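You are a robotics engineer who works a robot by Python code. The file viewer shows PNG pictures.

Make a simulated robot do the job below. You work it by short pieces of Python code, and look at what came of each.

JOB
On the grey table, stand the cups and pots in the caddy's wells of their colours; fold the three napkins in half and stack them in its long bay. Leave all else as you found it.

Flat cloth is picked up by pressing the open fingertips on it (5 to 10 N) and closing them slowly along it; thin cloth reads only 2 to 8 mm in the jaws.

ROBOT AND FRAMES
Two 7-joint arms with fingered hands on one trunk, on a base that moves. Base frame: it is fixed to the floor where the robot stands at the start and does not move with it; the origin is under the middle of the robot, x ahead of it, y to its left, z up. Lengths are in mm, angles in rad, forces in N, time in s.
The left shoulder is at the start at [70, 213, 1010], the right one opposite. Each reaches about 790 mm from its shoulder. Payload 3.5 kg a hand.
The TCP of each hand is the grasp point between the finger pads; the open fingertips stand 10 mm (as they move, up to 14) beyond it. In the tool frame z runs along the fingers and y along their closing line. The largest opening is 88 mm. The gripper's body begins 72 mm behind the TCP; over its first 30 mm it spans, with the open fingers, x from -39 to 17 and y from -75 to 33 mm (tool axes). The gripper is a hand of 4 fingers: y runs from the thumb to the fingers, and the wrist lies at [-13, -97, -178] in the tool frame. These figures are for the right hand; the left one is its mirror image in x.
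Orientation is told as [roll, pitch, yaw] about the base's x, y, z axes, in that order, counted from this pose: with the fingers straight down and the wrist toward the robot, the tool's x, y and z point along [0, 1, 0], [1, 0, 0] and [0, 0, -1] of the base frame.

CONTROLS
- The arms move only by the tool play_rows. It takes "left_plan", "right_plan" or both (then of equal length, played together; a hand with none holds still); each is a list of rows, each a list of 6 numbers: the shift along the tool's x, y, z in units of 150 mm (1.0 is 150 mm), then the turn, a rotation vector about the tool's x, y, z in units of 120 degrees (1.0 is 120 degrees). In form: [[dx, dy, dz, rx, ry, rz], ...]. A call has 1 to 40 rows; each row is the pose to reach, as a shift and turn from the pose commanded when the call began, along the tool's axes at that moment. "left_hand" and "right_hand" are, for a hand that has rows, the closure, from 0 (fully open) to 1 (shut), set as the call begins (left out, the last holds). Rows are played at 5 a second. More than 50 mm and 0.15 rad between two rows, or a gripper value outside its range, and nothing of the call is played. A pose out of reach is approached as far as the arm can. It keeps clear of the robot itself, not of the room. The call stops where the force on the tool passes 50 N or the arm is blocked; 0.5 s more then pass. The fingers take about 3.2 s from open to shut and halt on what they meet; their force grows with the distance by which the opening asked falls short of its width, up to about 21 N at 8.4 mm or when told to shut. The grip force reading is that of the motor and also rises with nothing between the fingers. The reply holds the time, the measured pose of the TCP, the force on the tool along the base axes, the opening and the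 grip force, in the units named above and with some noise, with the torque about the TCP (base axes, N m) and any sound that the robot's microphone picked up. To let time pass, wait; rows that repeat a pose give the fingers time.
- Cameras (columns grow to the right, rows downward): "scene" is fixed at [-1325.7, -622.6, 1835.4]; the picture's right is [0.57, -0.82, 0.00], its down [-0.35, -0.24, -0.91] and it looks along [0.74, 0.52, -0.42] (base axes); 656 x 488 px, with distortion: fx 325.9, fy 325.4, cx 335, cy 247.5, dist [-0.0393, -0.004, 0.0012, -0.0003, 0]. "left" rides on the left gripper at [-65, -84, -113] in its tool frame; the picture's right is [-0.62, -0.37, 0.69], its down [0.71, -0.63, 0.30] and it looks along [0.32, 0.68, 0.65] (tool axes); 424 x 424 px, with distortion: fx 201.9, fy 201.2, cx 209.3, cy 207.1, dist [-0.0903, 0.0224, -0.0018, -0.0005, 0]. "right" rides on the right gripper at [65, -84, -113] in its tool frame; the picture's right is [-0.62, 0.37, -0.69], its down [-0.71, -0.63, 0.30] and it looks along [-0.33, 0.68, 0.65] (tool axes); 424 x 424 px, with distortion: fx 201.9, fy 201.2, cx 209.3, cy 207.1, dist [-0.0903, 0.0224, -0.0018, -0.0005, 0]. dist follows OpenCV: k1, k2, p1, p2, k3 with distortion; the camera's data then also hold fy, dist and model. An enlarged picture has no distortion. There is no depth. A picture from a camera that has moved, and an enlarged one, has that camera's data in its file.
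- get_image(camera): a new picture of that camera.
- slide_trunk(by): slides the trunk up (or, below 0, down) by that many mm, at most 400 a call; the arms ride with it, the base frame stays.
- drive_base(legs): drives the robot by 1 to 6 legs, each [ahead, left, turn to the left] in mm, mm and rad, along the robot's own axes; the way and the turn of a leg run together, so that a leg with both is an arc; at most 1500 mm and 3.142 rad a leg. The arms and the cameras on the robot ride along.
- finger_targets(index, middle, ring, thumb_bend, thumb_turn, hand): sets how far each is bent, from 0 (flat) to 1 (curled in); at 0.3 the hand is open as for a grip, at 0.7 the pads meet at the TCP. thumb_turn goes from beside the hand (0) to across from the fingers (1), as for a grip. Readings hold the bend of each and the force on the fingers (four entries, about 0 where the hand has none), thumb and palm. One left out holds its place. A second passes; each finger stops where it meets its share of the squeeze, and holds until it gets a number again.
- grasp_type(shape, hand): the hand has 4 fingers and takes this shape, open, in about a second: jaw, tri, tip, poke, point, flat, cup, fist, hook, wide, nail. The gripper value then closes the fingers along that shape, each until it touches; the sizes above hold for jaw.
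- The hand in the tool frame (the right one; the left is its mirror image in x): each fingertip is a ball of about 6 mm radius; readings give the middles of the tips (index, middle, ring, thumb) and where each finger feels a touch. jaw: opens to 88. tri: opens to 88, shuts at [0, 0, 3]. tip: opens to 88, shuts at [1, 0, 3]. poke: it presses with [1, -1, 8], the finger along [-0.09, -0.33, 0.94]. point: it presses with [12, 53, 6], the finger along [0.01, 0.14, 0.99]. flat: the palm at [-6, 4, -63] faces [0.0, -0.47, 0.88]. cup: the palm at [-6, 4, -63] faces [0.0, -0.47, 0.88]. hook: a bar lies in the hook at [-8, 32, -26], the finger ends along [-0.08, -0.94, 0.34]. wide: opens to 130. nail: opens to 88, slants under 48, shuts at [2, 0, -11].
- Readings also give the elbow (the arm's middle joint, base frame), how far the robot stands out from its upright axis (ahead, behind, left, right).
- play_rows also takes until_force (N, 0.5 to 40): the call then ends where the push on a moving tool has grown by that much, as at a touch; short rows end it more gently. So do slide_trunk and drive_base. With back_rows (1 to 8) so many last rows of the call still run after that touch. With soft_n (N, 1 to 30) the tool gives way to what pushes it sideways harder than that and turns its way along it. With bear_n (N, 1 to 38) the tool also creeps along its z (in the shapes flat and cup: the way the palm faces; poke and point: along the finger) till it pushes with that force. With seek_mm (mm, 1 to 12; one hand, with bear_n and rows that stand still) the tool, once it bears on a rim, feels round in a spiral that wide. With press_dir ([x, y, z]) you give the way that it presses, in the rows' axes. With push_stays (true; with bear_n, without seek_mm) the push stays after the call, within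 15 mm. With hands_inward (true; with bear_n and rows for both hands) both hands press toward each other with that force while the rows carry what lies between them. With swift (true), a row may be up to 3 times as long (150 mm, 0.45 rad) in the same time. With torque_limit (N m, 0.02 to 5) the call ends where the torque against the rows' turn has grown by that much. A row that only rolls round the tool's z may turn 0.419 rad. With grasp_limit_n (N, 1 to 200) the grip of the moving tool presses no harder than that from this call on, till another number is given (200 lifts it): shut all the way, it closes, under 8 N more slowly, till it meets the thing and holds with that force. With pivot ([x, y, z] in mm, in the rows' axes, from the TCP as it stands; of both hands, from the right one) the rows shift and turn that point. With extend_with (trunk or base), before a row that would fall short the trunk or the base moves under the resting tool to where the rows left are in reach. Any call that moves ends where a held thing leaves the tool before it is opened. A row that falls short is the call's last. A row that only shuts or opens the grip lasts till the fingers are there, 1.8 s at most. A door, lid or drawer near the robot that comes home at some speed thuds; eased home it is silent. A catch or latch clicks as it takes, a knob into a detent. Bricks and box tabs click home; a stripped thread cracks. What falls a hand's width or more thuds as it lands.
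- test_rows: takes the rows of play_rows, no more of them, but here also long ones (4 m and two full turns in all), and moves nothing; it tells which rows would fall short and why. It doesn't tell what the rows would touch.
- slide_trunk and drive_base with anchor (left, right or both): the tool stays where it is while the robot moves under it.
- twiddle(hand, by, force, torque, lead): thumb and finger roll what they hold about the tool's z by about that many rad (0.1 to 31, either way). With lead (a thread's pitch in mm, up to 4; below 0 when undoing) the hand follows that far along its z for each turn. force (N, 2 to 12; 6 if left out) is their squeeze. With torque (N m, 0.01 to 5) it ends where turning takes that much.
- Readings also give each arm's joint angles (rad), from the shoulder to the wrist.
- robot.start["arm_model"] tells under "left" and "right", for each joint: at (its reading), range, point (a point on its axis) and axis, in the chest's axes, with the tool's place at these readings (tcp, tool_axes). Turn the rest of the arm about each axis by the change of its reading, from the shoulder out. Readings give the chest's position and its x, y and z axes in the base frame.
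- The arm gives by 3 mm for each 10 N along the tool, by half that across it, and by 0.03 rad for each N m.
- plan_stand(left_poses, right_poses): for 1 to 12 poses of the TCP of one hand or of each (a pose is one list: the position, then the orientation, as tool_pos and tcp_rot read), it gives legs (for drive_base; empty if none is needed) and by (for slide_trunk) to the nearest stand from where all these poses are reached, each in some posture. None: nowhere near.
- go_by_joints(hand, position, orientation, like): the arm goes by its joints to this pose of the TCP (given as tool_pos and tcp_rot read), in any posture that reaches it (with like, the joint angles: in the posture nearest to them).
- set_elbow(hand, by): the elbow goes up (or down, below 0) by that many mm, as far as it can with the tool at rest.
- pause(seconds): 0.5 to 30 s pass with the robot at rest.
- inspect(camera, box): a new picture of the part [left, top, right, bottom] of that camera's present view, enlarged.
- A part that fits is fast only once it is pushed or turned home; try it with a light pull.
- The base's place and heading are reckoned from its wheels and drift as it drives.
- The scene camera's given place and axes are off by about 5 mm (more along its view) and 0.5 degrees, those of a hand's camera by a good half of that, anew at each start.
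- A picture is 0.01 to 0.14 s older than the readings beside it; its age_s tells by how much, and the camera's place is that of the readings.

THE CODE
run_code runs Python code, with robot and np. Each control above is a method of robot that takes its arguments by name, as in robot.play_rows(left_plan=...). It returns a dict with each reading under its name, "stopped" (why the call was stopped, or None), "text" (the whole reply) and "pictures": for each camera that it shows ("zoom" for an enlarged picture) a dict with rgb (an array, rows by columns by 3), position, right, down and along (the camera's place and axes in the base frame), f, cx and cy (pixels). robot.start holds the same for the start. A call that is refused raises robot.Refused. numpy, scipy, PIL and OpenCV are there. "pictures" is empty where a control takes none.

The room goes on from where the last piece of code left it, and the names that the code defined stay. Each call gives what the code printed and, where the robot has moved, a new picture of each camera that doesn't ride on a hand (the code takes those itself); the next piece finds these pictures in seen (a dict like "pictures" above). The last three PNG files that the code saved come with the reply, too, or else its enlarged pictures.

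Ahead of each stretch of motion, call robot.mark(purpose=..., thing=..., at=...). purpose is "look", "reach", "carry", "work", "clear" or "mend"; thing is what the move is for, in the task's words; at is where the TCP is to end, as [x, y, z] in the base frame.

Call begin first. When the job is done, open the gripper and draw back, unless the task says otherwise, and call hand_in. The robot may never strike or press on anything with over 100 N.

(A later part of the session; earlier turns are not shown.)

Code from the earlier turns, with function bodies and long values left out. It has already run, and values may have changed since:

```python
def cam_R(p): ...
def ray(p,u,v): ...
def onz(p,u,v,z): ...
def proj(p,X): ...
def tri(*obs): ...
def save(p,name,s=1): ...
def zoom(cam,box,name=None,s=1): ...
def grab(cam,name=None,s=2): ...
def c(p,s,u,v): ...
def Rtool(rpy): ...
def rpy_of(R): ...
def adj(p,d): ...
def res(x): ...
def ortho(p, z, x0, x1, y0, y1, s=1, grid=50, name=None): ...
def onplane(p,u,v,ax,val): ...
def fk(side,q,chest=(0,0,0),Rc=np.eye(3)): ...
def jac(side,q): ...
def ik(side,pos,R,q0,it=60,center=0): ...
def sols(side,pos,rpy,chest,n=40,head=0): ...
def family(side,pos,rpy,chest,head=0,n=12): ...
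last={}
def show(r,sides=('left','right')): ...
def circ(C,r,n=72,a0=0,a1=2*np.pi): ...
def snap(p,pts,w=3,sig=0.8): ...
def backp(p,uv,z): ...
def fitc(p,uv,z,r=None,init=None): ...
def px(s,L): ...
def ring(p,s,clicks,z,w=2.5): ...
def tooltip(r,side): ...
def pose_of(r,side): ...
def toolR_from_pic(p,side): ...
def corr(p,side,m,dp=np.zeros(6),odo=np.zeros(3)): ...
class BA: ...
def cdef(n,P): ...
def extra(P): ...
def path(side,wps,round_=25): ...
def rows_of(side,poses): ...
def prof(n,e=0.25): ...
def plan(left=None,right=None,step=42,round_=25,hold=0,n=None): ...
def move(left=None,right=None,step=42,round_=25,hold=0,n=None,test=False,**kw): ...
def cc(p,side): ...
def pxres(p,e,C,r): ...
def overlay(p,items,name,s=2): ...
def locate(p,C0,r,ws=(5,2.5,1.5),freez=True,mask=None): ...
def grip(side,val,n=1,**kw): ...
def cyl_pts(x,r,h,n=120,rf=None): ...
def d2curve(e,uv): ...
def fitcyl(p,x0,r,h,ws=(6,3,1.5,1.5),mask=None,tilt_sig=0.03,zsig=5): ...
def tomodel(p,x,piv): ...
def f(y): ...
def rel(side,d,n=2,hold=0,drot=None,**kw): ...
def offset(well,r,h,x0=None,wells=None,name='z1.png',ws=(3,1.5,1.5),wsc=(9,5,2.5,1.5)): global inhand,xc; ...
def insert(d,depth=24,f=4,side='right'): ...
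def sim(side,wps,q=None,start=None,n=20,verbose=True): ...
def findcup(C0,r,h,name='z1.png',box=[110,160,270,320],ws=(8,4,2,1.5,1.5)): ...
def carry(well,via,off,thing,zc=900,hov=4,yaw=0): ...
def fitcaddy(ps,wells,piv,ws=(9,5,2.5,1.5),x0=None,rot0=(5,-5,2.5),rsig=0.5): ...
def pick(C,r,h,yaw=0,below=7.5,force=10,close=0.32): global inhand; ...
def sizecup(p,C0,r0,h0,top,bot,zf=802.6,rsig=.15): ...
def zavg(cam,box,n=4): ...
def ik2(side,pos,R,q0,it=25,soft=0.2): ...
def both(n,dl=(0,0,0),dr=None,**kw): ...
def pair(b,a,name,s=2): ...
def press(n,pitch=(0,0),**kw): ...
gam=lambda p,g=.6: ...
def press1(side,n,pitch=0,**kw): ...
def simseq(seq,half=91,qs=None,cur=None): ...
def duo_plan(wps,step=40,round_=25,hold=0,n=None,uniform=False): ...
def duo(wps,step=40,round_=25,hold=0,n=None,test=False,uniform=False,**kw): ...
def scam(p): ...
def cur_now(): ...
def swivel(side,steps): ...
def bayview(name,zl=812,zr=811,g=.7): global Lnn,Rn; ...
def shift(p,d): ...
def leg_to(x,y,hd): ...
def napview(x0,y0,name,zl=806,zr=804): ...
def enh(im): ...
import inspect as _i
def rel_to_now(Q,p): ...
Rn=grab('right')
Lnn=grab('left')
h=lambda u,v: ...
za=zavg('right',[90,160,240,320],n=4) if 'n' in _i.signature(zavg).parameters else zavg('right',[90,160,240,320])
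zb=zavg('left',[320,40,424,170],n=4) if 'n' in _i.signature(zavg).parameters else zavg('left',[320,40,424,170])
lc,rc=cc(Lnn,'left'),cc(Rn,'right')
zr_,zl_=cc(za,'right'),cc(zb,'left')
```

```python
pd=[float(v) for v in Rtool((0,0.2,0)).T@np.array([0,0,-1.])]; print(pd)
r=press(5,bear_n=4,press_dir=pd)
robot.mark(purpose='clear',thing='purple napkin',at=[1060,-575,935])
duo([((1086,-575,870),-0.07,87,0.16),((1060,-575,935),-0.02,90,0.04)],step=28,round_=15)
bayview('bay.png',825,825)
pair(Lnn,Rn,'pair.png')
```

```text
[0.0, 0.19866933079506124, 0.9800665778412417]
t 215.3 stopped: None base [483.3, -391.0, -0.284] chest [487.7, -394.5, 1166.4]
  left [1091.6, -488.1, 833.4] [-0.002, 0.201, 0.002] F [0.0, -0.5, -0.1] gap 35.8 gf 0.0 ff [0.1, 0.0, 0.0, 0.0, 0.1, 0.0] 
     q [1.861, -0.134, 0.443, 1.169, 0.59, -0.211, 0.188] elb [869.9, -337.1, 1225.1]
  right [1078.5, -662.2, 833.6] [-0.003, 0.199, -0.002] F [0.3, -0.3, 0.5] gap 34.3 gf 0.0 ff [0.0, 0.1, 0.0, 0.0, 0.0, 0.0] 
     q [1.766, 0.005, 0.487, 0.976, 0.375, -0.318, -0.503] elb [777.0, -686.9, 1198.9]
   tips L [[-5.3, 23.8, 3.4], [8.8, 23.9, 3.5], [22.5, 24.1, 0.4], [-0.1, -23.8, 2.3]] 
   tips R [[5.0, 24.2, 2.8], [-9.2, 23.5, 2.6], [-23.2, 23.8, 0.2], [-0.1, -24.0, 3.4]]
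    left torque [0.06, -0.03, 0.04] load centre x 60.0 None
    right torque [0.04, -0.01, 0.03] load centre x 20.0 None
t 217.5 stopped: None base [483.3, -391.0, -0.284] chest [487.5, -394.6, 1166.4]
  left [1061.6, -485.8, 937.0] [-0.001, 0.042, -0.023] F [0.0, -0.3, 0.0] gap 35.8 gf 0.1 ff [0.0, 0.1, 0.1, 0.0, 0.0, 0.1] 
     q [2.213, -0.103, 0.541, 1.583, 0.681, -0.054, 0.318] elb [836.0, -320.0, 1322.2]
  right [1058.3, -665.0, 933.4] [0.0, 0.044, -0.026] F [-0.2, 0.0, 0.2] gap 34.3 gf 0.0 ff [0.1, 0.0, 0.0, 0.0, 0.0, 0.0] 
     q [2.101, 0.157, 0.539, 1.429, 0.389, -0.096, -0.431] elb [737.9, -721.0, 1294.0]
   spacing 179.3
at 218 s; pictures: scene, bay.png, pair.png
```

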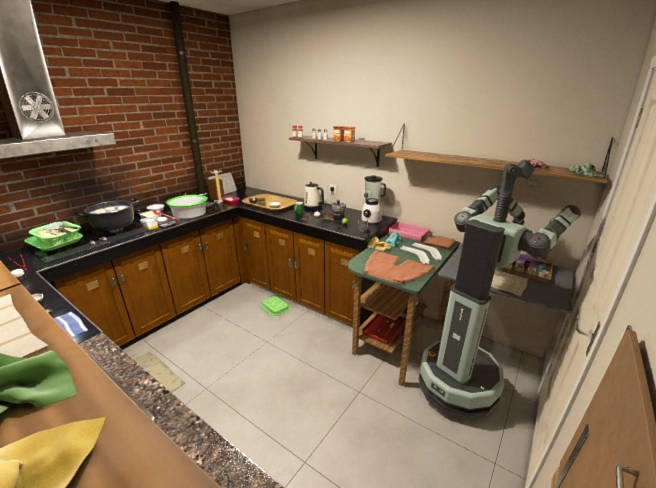

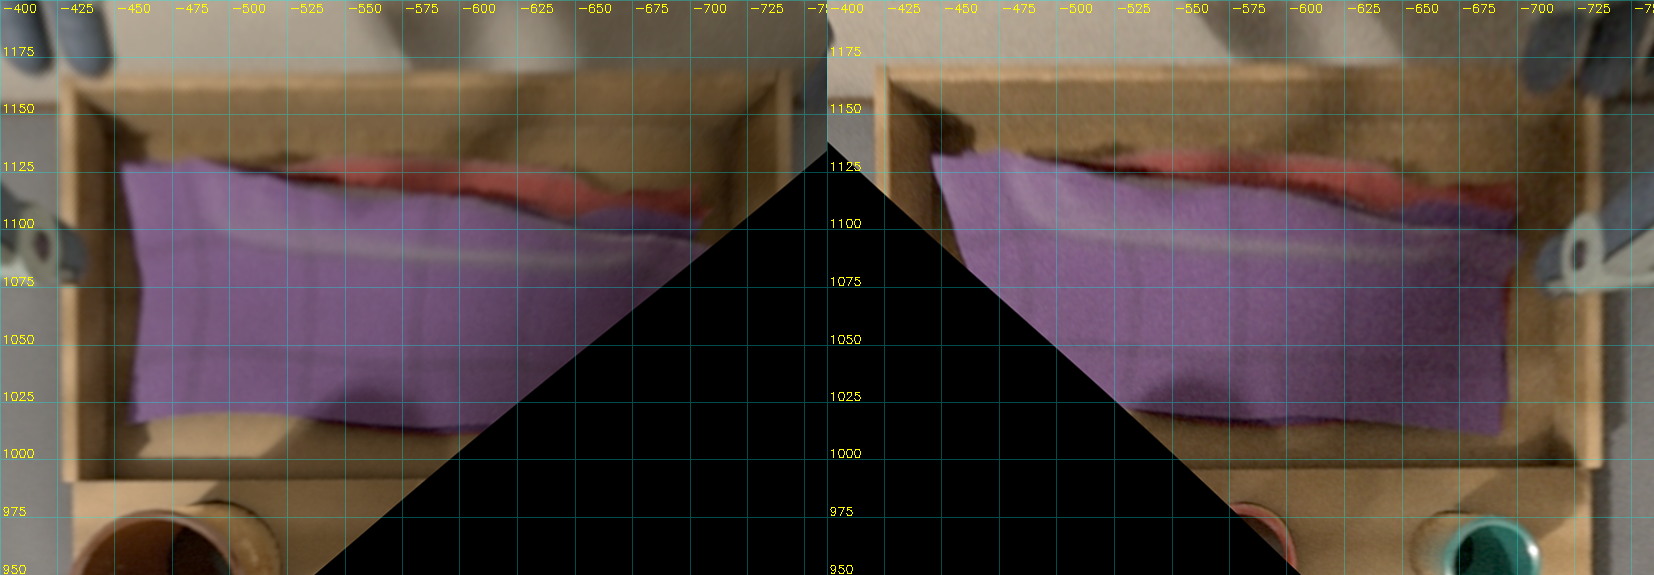

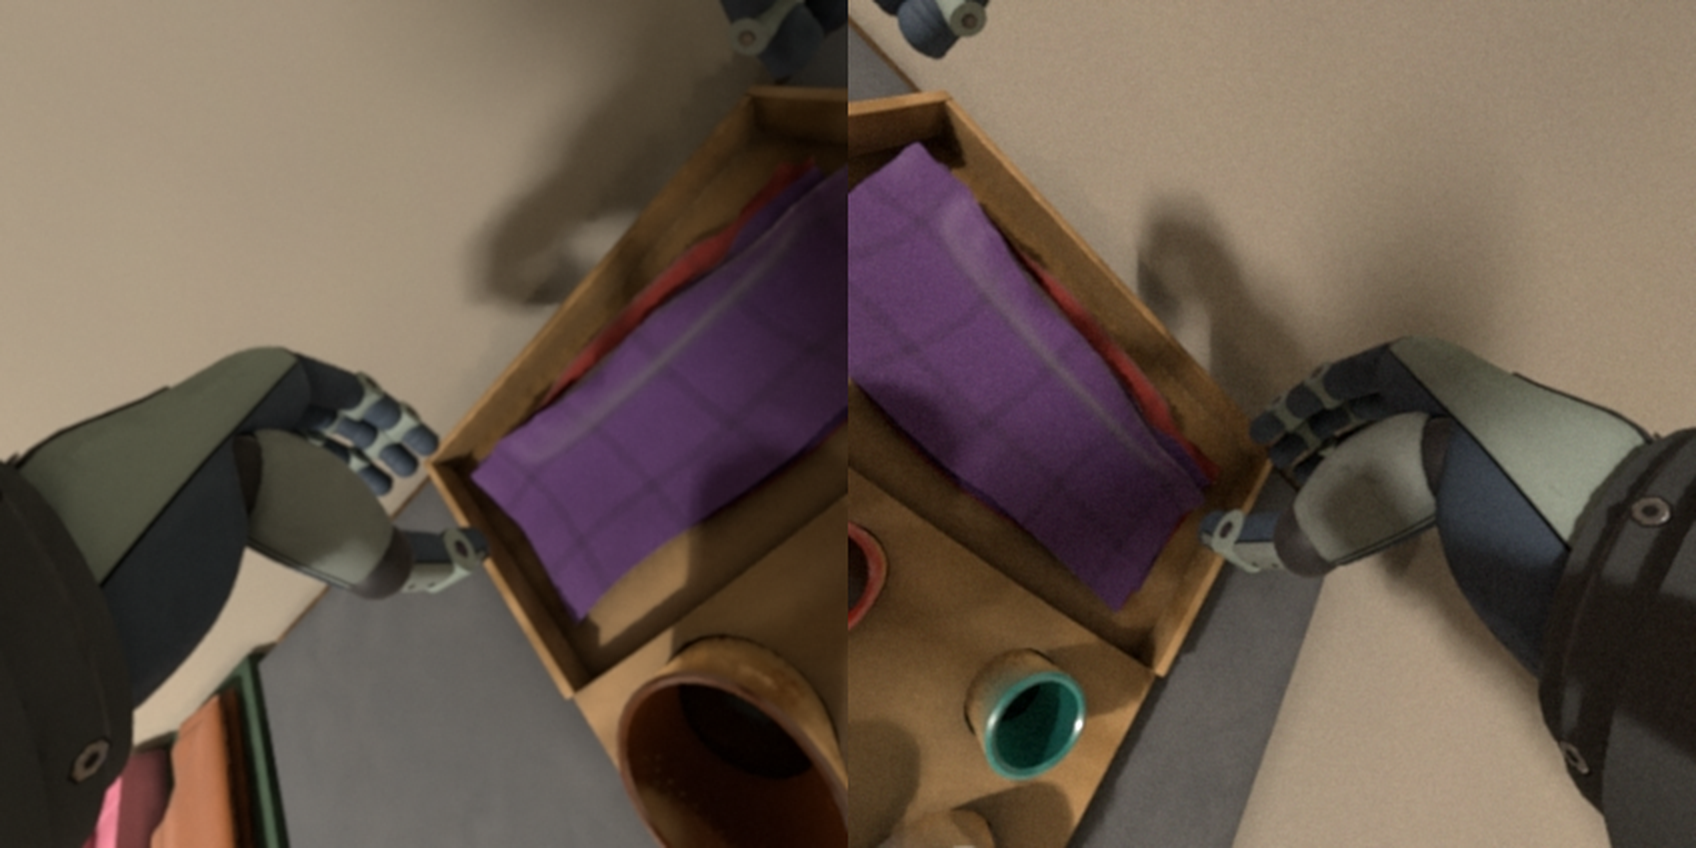

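```python
robot.mark(purpose='reach',thing='cream napkin',at=[720,-492,835])
P=(270,-391,-0.285); lg=leg_to(*P); print(lg, last['stands out'])
r=show(robot.drive_base(legs=[lg]))
Rn=grab('right'); Lnn=grab('left')
pair(Lnn,Rn,'pair.png')
```

```text
[-204.72579889601863, -59.86853144845492, -0.0010000000000000009] [680.0, 260.0, 270.0, 320.0]
t 219.8 stopped: None base [265.5, -389.2, -0.279] chest [268.0, -393.9, 1166.6]
  left [843.0, -482.0, 937.6] [-0.002, 0.042, -0.017] F [0.1, -0.5, 0.4] gap 35.8 gf 0.0 ff [0.1, 0.1, 0.0, 0.0, 0.1, 0.0] 
     q [2.213, -0.101, 0.541, 1.581, 0.681, -0.054, 0.316] elb [616.1, -317.0, 1322.1]
  right [840.1, -661.2, 933.5] [-0.002, 0.038, -0.021] F [0.2, 0.2, -0.1] gap 34.3 gf 0.1 ff [0.0, 0.0, 0.0, 0.0, 0.0, 0.1] 
     q [2.103, 0.159, 0.539, 1.436, 0.387, -0.086, -0.431] elb [520.1, -719.1, 1293.9]
at 220 s; pictures: scene, pair.png
```

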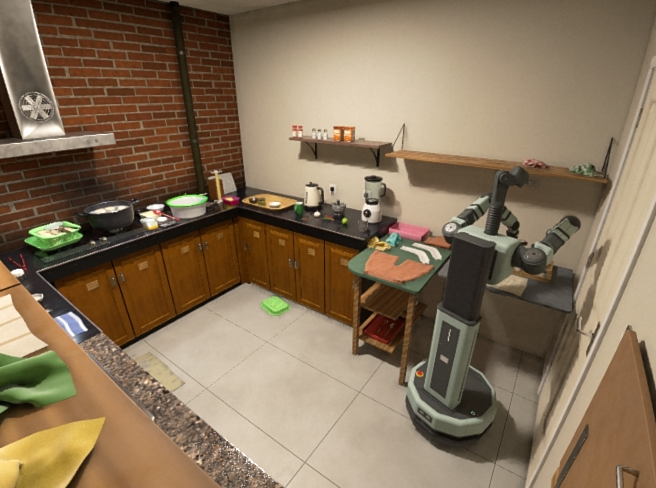

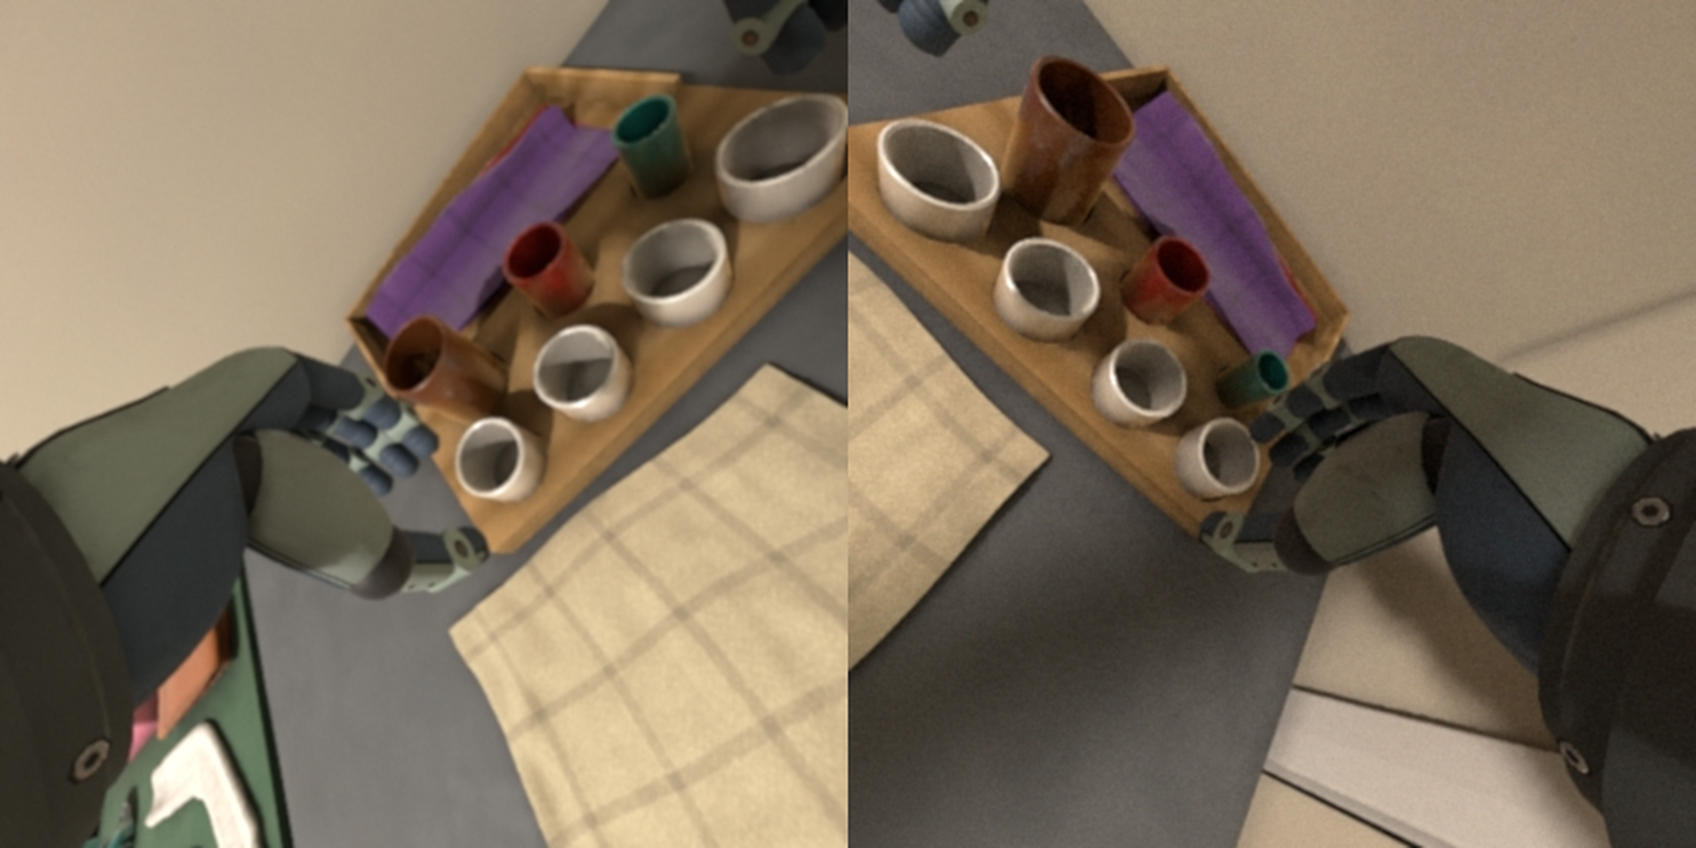

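```python
lc,rc=cc(Lnn,'left'),cc(Rn,'right')
print('FarL',onz(*c(lc,2,449,631),806),'FarR',onz(*c(lc,2,768,363),806),onz(*c(rc,2,1050-848,456),804))
duo([((760,-515,915),-0.02,92,0.0),((720,-488,872),-0.02,93,-0.005)],step=34,round_=25,left_hand=0.42,right_hand=0.42)
Rn=grab('right'); Lnn=grab('left')
napview(720,-488,'nv.png',zl=806,zr=804)
pair(Lnn,Rn,'pair.png')
```

```text
FarL [ 843.32 -361.07  806.  ] FarR [ 837.82 -614.07  806.  ] [ 841.76 -610.51  804.  ]
t 221.7 stopped: None base [265.5, -389.3, -0.279] chest [267.7, -393.5, 1166.6]
  left [721.7, -394.8, 873.2] [0.002, -0.009, -0.019] F [-0.2, 0.0, 0.2] gap 49.2 gf 0.1 ff [0.1, 0.0, 0.0, 0.0, 0.0, 0.0] 
     q [2.22, -0.099, 0.525, 2.213, 0.78, 0.463, 0.737] elb [616.0, -315.9, 1323.1]
  right [717.7, -581.1, 870.6] [0.001, -0.007, -0.018] F [-0.2, -0.2, 0.0] gap 49.7 gf 0.0 ff [0.1, 0.0, 0.1, 0.0, 0.0, 0.0] 
     q [2.121, 0.101, 0.585, 2.004, 0.471, 0.464, -0.127] elb [524.0, -701.0, 1300.2]
   spacing 186.4
at 222 s; pictures: scene, nv.png, pair.png
```

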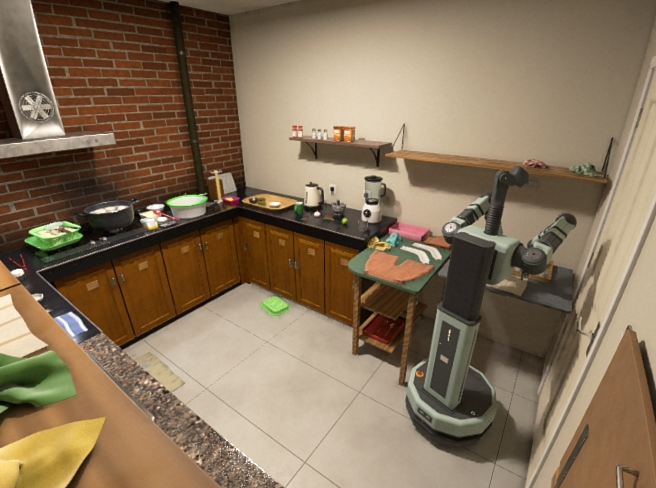

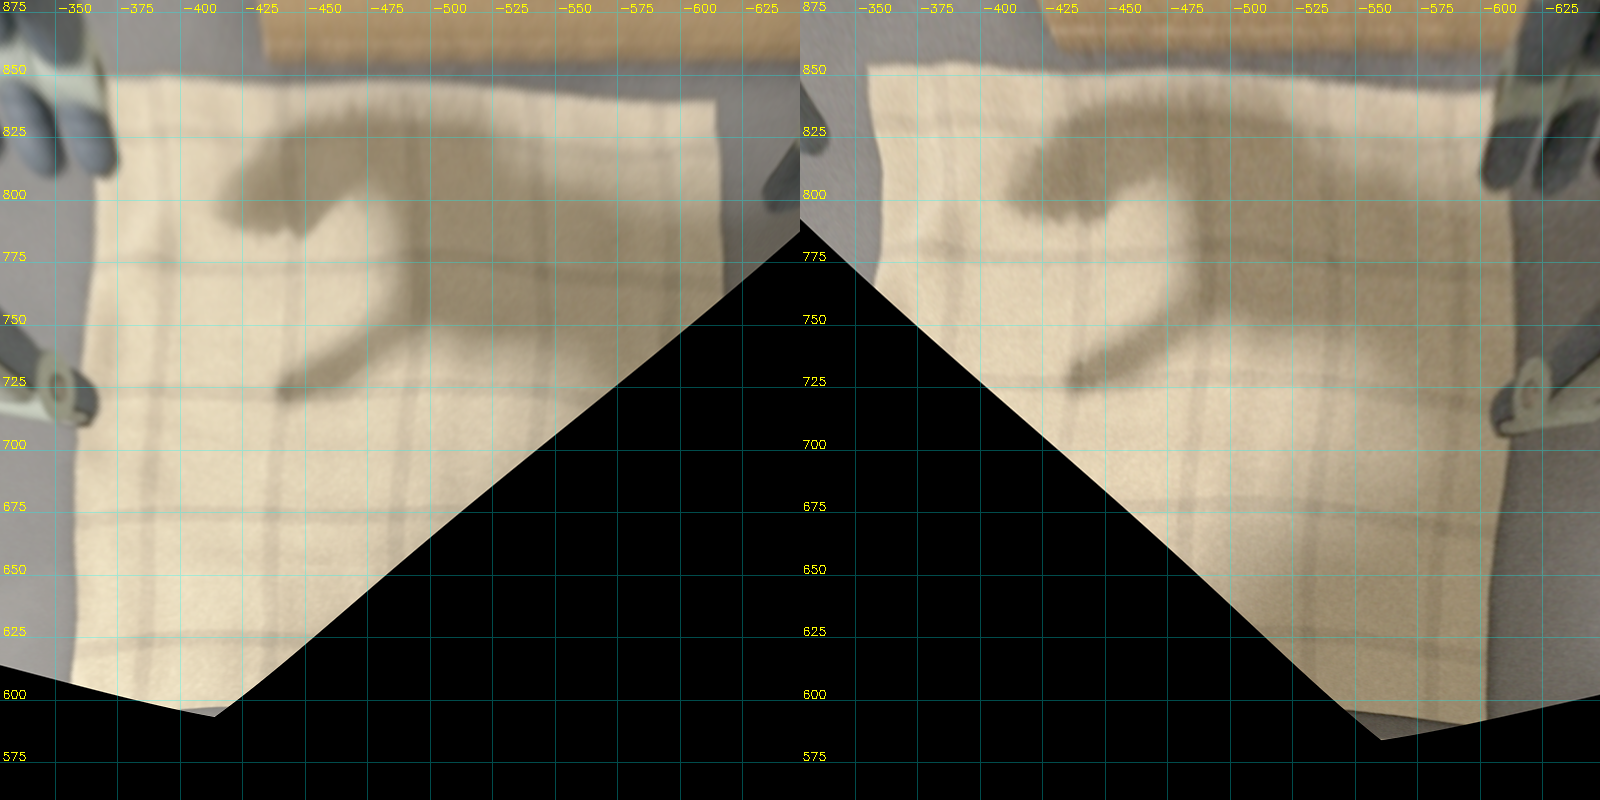

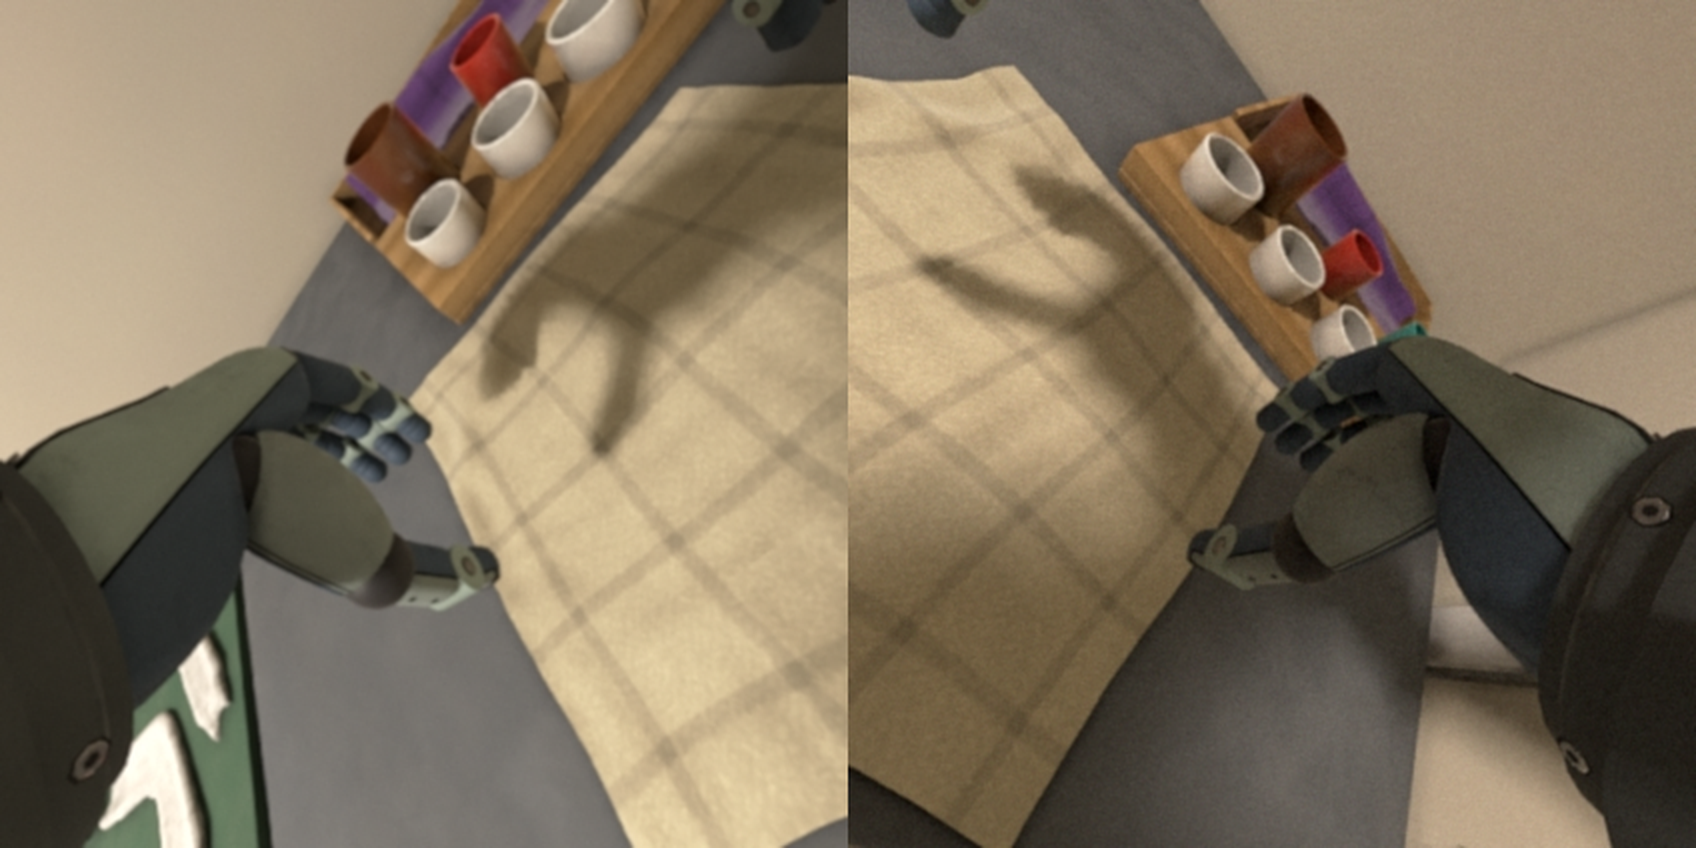

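```python
move(left=[((722.5,-394,821),(0,-0.004,-0.02))],right=[((716.5,-580,818),(0,-0.004,-0.02))],n=6)
r=press(7,bear_n=9)
Rn=grab('right'); Lnn=grab('left')
napview(720,-488,'nv.png',zl=806,zr=804)
```

```text
t 224.0 stopped: None base [265.5, -389.3, -0.279] chest [267.5, -393.5, 1167.0]
  left [723.4, -394.1, 821.1] [-0.003, 0.002, -0.019] F [0.1, -0.2, 0.0] gap 49.2 gf 0.1 ff [0.1, 0.0, 0.1, 0.0, 0.1, 0.1] 
     q [2.042, -0.134, 0.454, 2.11, 0.756, 0.559, 0.733] elb [636.1, -331.0, 1276.1]
  right [716.7, -579.9, 817.9] [0.0, -0.007, -0.018] F [0.0, -0.1, 0.3] gap 49.7 gf 0.0 ff [0.0, 0.0, 0.0, 0.1, 0.0, 0.0] 
     q [1.958, 0.072, 0.545, 1.918, 0.422, 0.559, -0.176] elb [544.0, -699.0, 1255.9]
t 225.9 stopped: None base [265.5, -389.3, -0.279] chest [265.1, -393.0, 1167.4]
  left [723.7, -394.5, 812.5] [-0.003, -0.011, -0.02] F [-1.5, 0.6, 10.5] gap 50.2 gf 0.2 ff [0.0, 0.0, 0.0, 0.0, 0.0, 0.0] 
     q [2.007, -0.147, 0.442, 2.084, 0.757, 0.578, 0.737] elb [637.9, -334.0, 1266.0]
  right [716.9, -579.9, 810.8] [-0.004, -0.01, -0.019] F [0.0, -0.6, 7.7] gap 50.4 gf 0.0 ff [0.0, 0.0, 0.0, 0.0, 0.1, 0.0] 
     q [1.932, 0.061, 0.538, 1.894, 0.417, 0.565, -0.18] elb [547.1, -697.0, 1249.0]
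   tips L [[-5.7, 30.7, 3.5], [9.3, 31.5, 3.1], [22.7, 31.9, 0.0], [-0.5, -31.5, 2.3]] 
   tips R [[5.3, 31.1, 2.9], [-10.2, 31.5, 3.0], [-22.7, 32.3, 0.0], [-0.2, -31.9, 3.1]]
    left torque [0.04, -0.32, 0.04] load centre x 30.5 None
    right torque [0.02, -0.05, 0.04] load centre x 6.5 None
at 226 s; pictures: scene, nv.png
```

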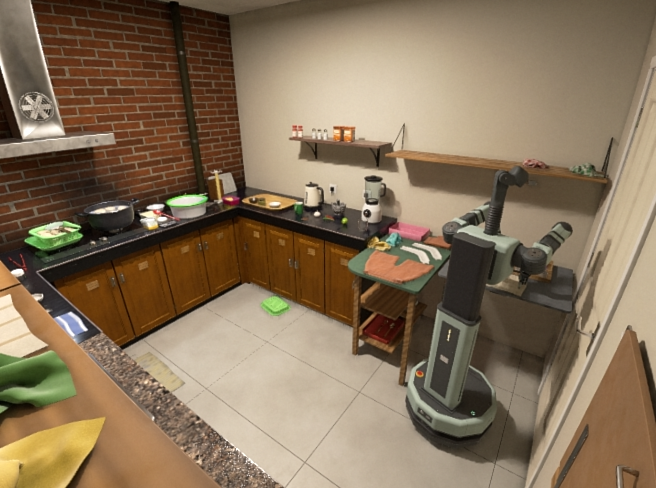

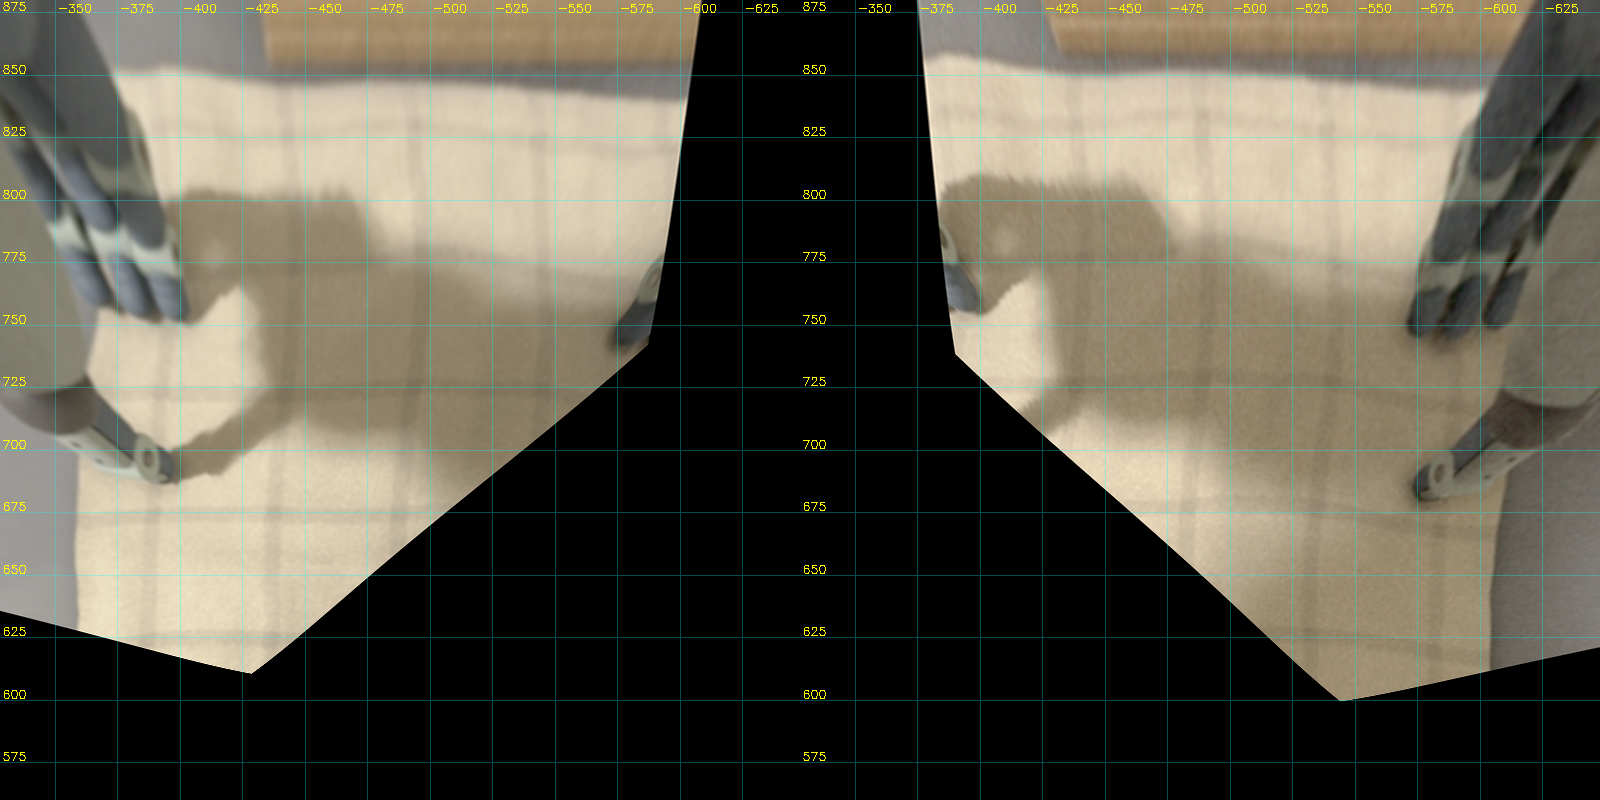

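```python
r=press(3,(-0.015,0.0),bear_n=9.5)
```

```text
t 227.0 stopped: None base [265.5, -389.3, -0.279] chest [264.8, -393.2, 1167.3]
  left [723.4, -394.6, 812.5] [0.002, -0.022, -0.019] F [-0.8, 0.4, 9.2] gap 50.4 gf 0.1 ff [0.1, 0.0, 0.0, 0.0, 0.1, 0.1] 
     q [2.002, -0.161, 0.442, 2.086, 0.778, 0.588, 0.759] elb [637.1, -338.0, 1263.8]
  right [716.3, -579.7, 811.1] [-0.004, -0.014, -0.019] F [-1.3, -0.3, 8.2] gap 52.3 gf 0.0 ff [0.0, 0.0, 0.0, 0.1, 0.0, 0.0] 
     q [1.934, 0.063, 0.538, 1.897, 0.415, 0.571, -0.18] elb [547.1, -697.0, 1249.0]
   tips L [[-4.5, 31.3, 3.7], [9.3, 30.8, 4.1], [22.7, 31.9, 0.0], [-0.5, -31.5, 2.3]] 
   tips R [[4.8, 31.4, 3.7], [-10.2, 31.5, 3.0], [-22.7, 32.3, 0.0], [-0.2, -31.9, 3.1]]
    left torque [0.07, 0.06, 0.05] load centre x -6.5 None
    right torque [0.02, -0.2, 0.01] load centre x 24.4 None
at 227 s; pictures: scene
```

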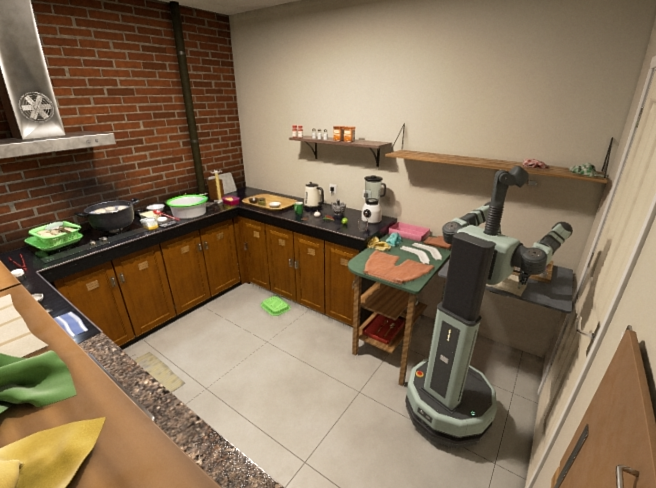

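```python
robot.mark(purpose='work',thing='cream napkin (pinch its midline)',at=[720,-487,812])
r=press(6,(0.001,-0.005),bear_n=9.5,left_hand=0.68,right_hand=0.68)
Rn=grab('right'); Lnn=grab('left')
napview(720,-488,'nv.png',zl=806,zr=804)
pair(Lnn,Rn,'pair.png')
```

```text
t 228.7 stopped: stopped in row 6 (left hand): the held thing left the tool; the commanded pose is now the measured one base [265.5, -389.3, -0.279] chest [267.2, -393.4, 1167.2]
  left [726.1, -394.0, 812.8] [0.0, -0.021, -0.021] F [0.1, -0.3, 5.5] gap 25.9 gf 0.1 ff [0.0, 0.1, 0.0, 0.0, 0.1, 0.1] 
     q [2.005, -0.155, 0.44, 2.087, 0.773, 0.588, 0.752] elb [637.0, -336.9, 1264.8]
  right [720.6, -579.9, 810.5] [-0.004, -0.015, -0.019] F [1.3, -0.2, 3.1] gap 16.3 gf 15.0 ff [0.0, 0.0, 0.1, 0.0, 0.0, 0.1] 
     q [1.932, 0.059, 0.538, 1.89, 0.414, 0.569, -0.182] elb [547.1, -697.0, 1249.0]
   tips L [[-4.9, 21.7, 3.3], [9.0, 19.1, 3.0], [22.8, 20.8, 0.5], [0.2, -18.1, 2.4]] 
   tips R [[5.3, 7.3, 1.1], [-9.0, 10.8, 0.6], [-23.1, 12.1, 1.1], [2.1, -2.6, -2.0]]
    left torque [0.03, 0.01, 0.03] load centre x -1.8 None
    right torque [-0.03, -0.02, 0.04] load centre x 6.5 None
at 229 s; pictures: scene, nv.png, pair.png
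```

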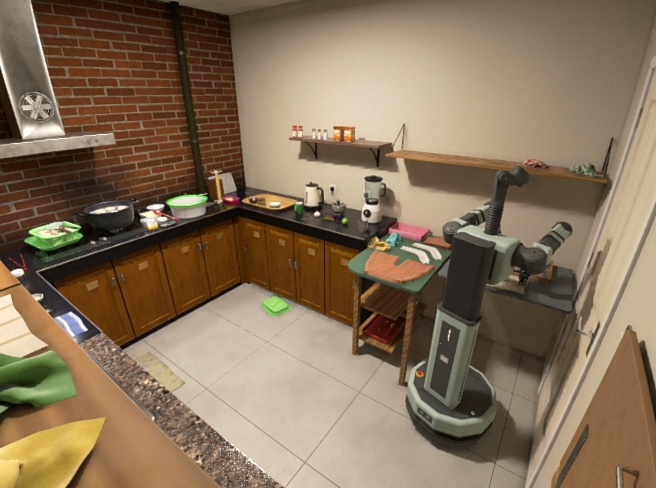

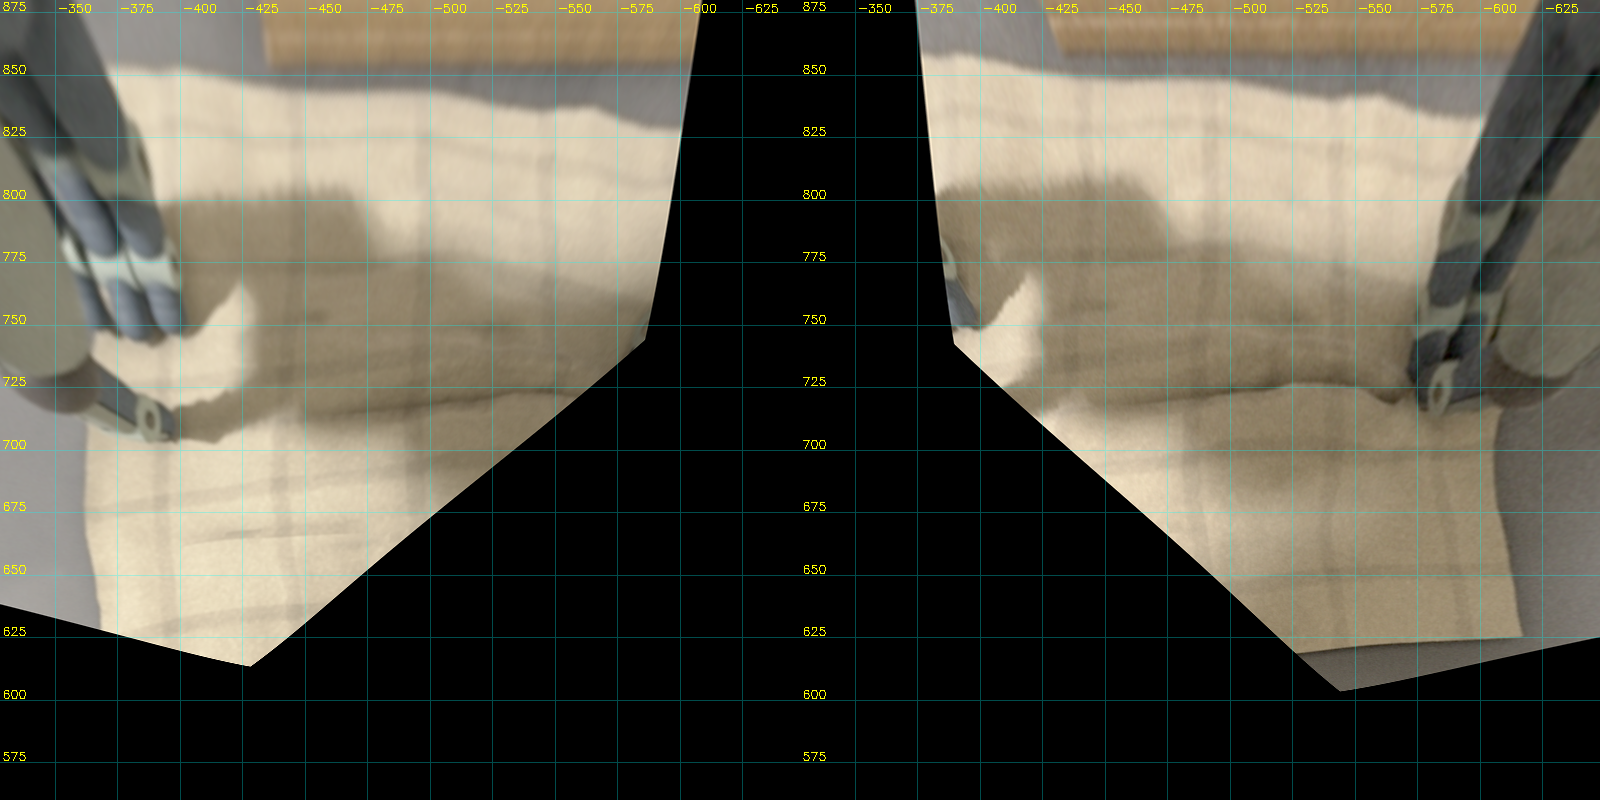

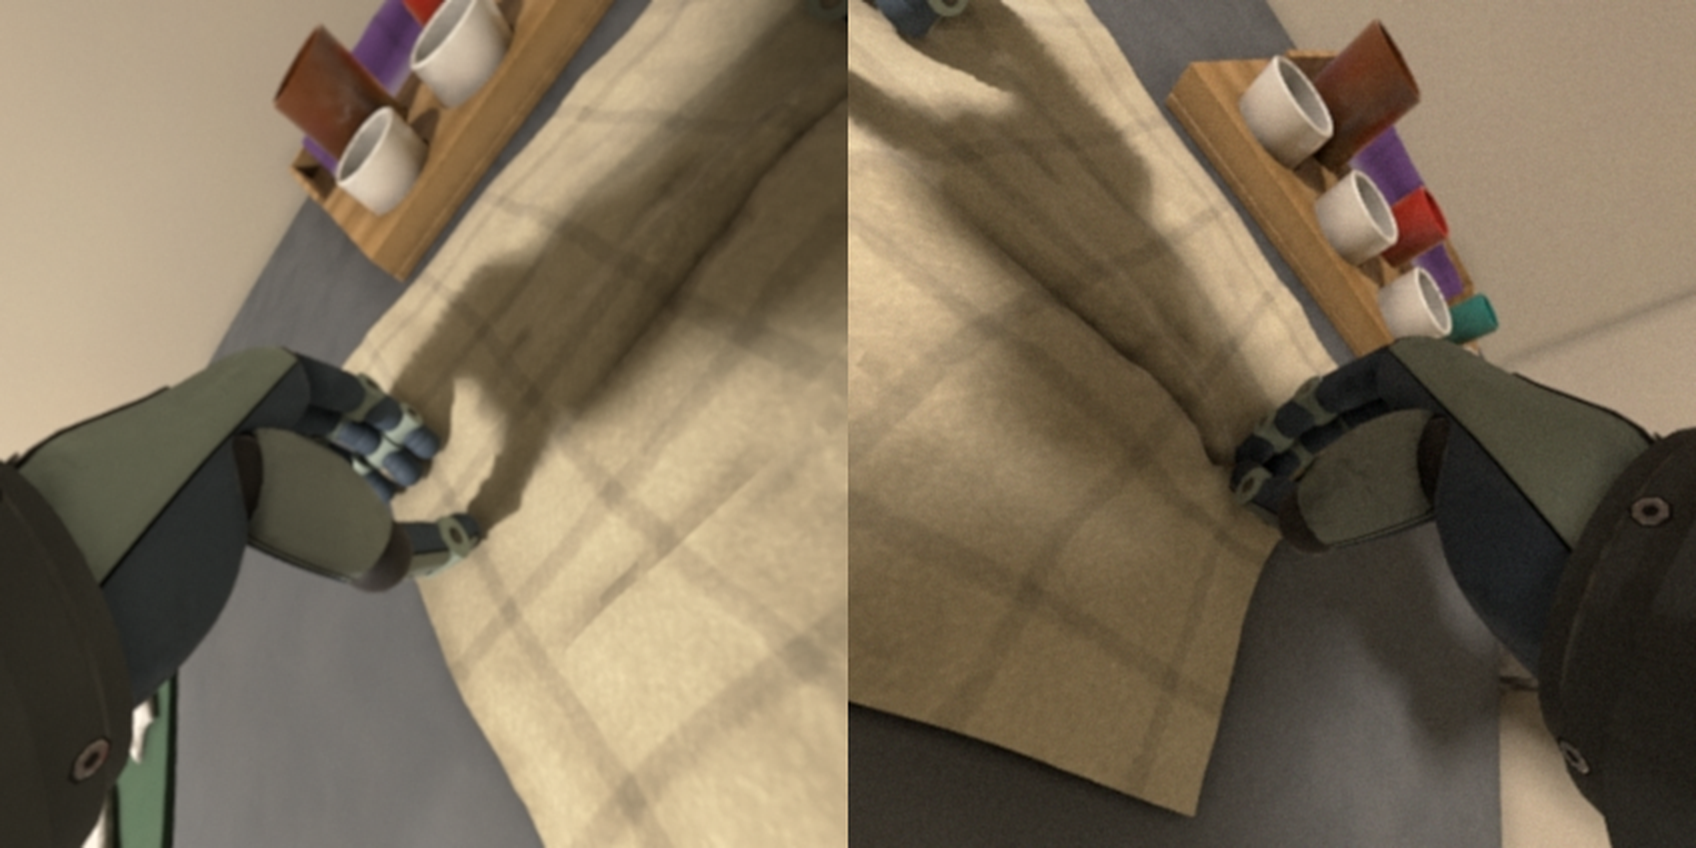

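```python
r=press1('right',4,bear_n=7,right_hand=1.0)
r=press1('left',4,bear_n=11)
Rn=grab('right'); Lnn=grab('left')
napview(720,-488,'nv.png',zl=806,zr=804)
zl=zavg('left',[150,170,310,330],n=3); save(gam(zl),'zl.png',2)
```

```text
t 230.7 stopped: stopped in row 1 (right hand): the held thing left the tool; the commanded pose is now the measured one base [265.5, -389.3, -0.279] chest [267.6, -393.2, 1167.1]
  right [722.0, -580.2, 811.6] [-0.003, -0.018, -0.021] F [1.0, 0.2, 4.7] gap 0.0 gf 0.1 ff [0.1, 0.0, 0.0, 0.0, 0.1, 0.0] 
     q [1.936, 0.059, 0.538, 1.888, 0.415, 0.569, -0.18] elb [547.1, -697.0, 1249.0]
   tips [[5.9, 2.8, 4.0], [-9.4, 3.6, 4.2], [-22.8, -1.1, -0.1], [-2.2, -3.0, 2.6]] torque [0.0, 0.05, 0.03] load centre x -10.6
t 232.0 stopped: None base [265.5, -389.2, -0.279] chest [265.9, -393.0, 1167.3]
  left [725.9, -394.0, 812.5] [0.0, -0.016, -0.021] F [-2.9, 0.1, 10.2] gap 31.2 gf 0.1 ff [0.0, 0.0, 0.0, 0.1, 0.3, 0.0] 
     q [2.007, -0.15, 0.438, 2.082, 0.761, 0.581, 0.738] elb [637.1, -334.9, 1266.1]
   tips [[-5.1, 19.1, 3.0], [8.4, 19.4, 3.1], [22.8, 20.8, 0.5], [0.7, -24.0, 2.0]] torque [0.06, 0.29, 0.01] load centre x -28.4
at 233 s; pictures: scene, nv.png, zl.png
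```

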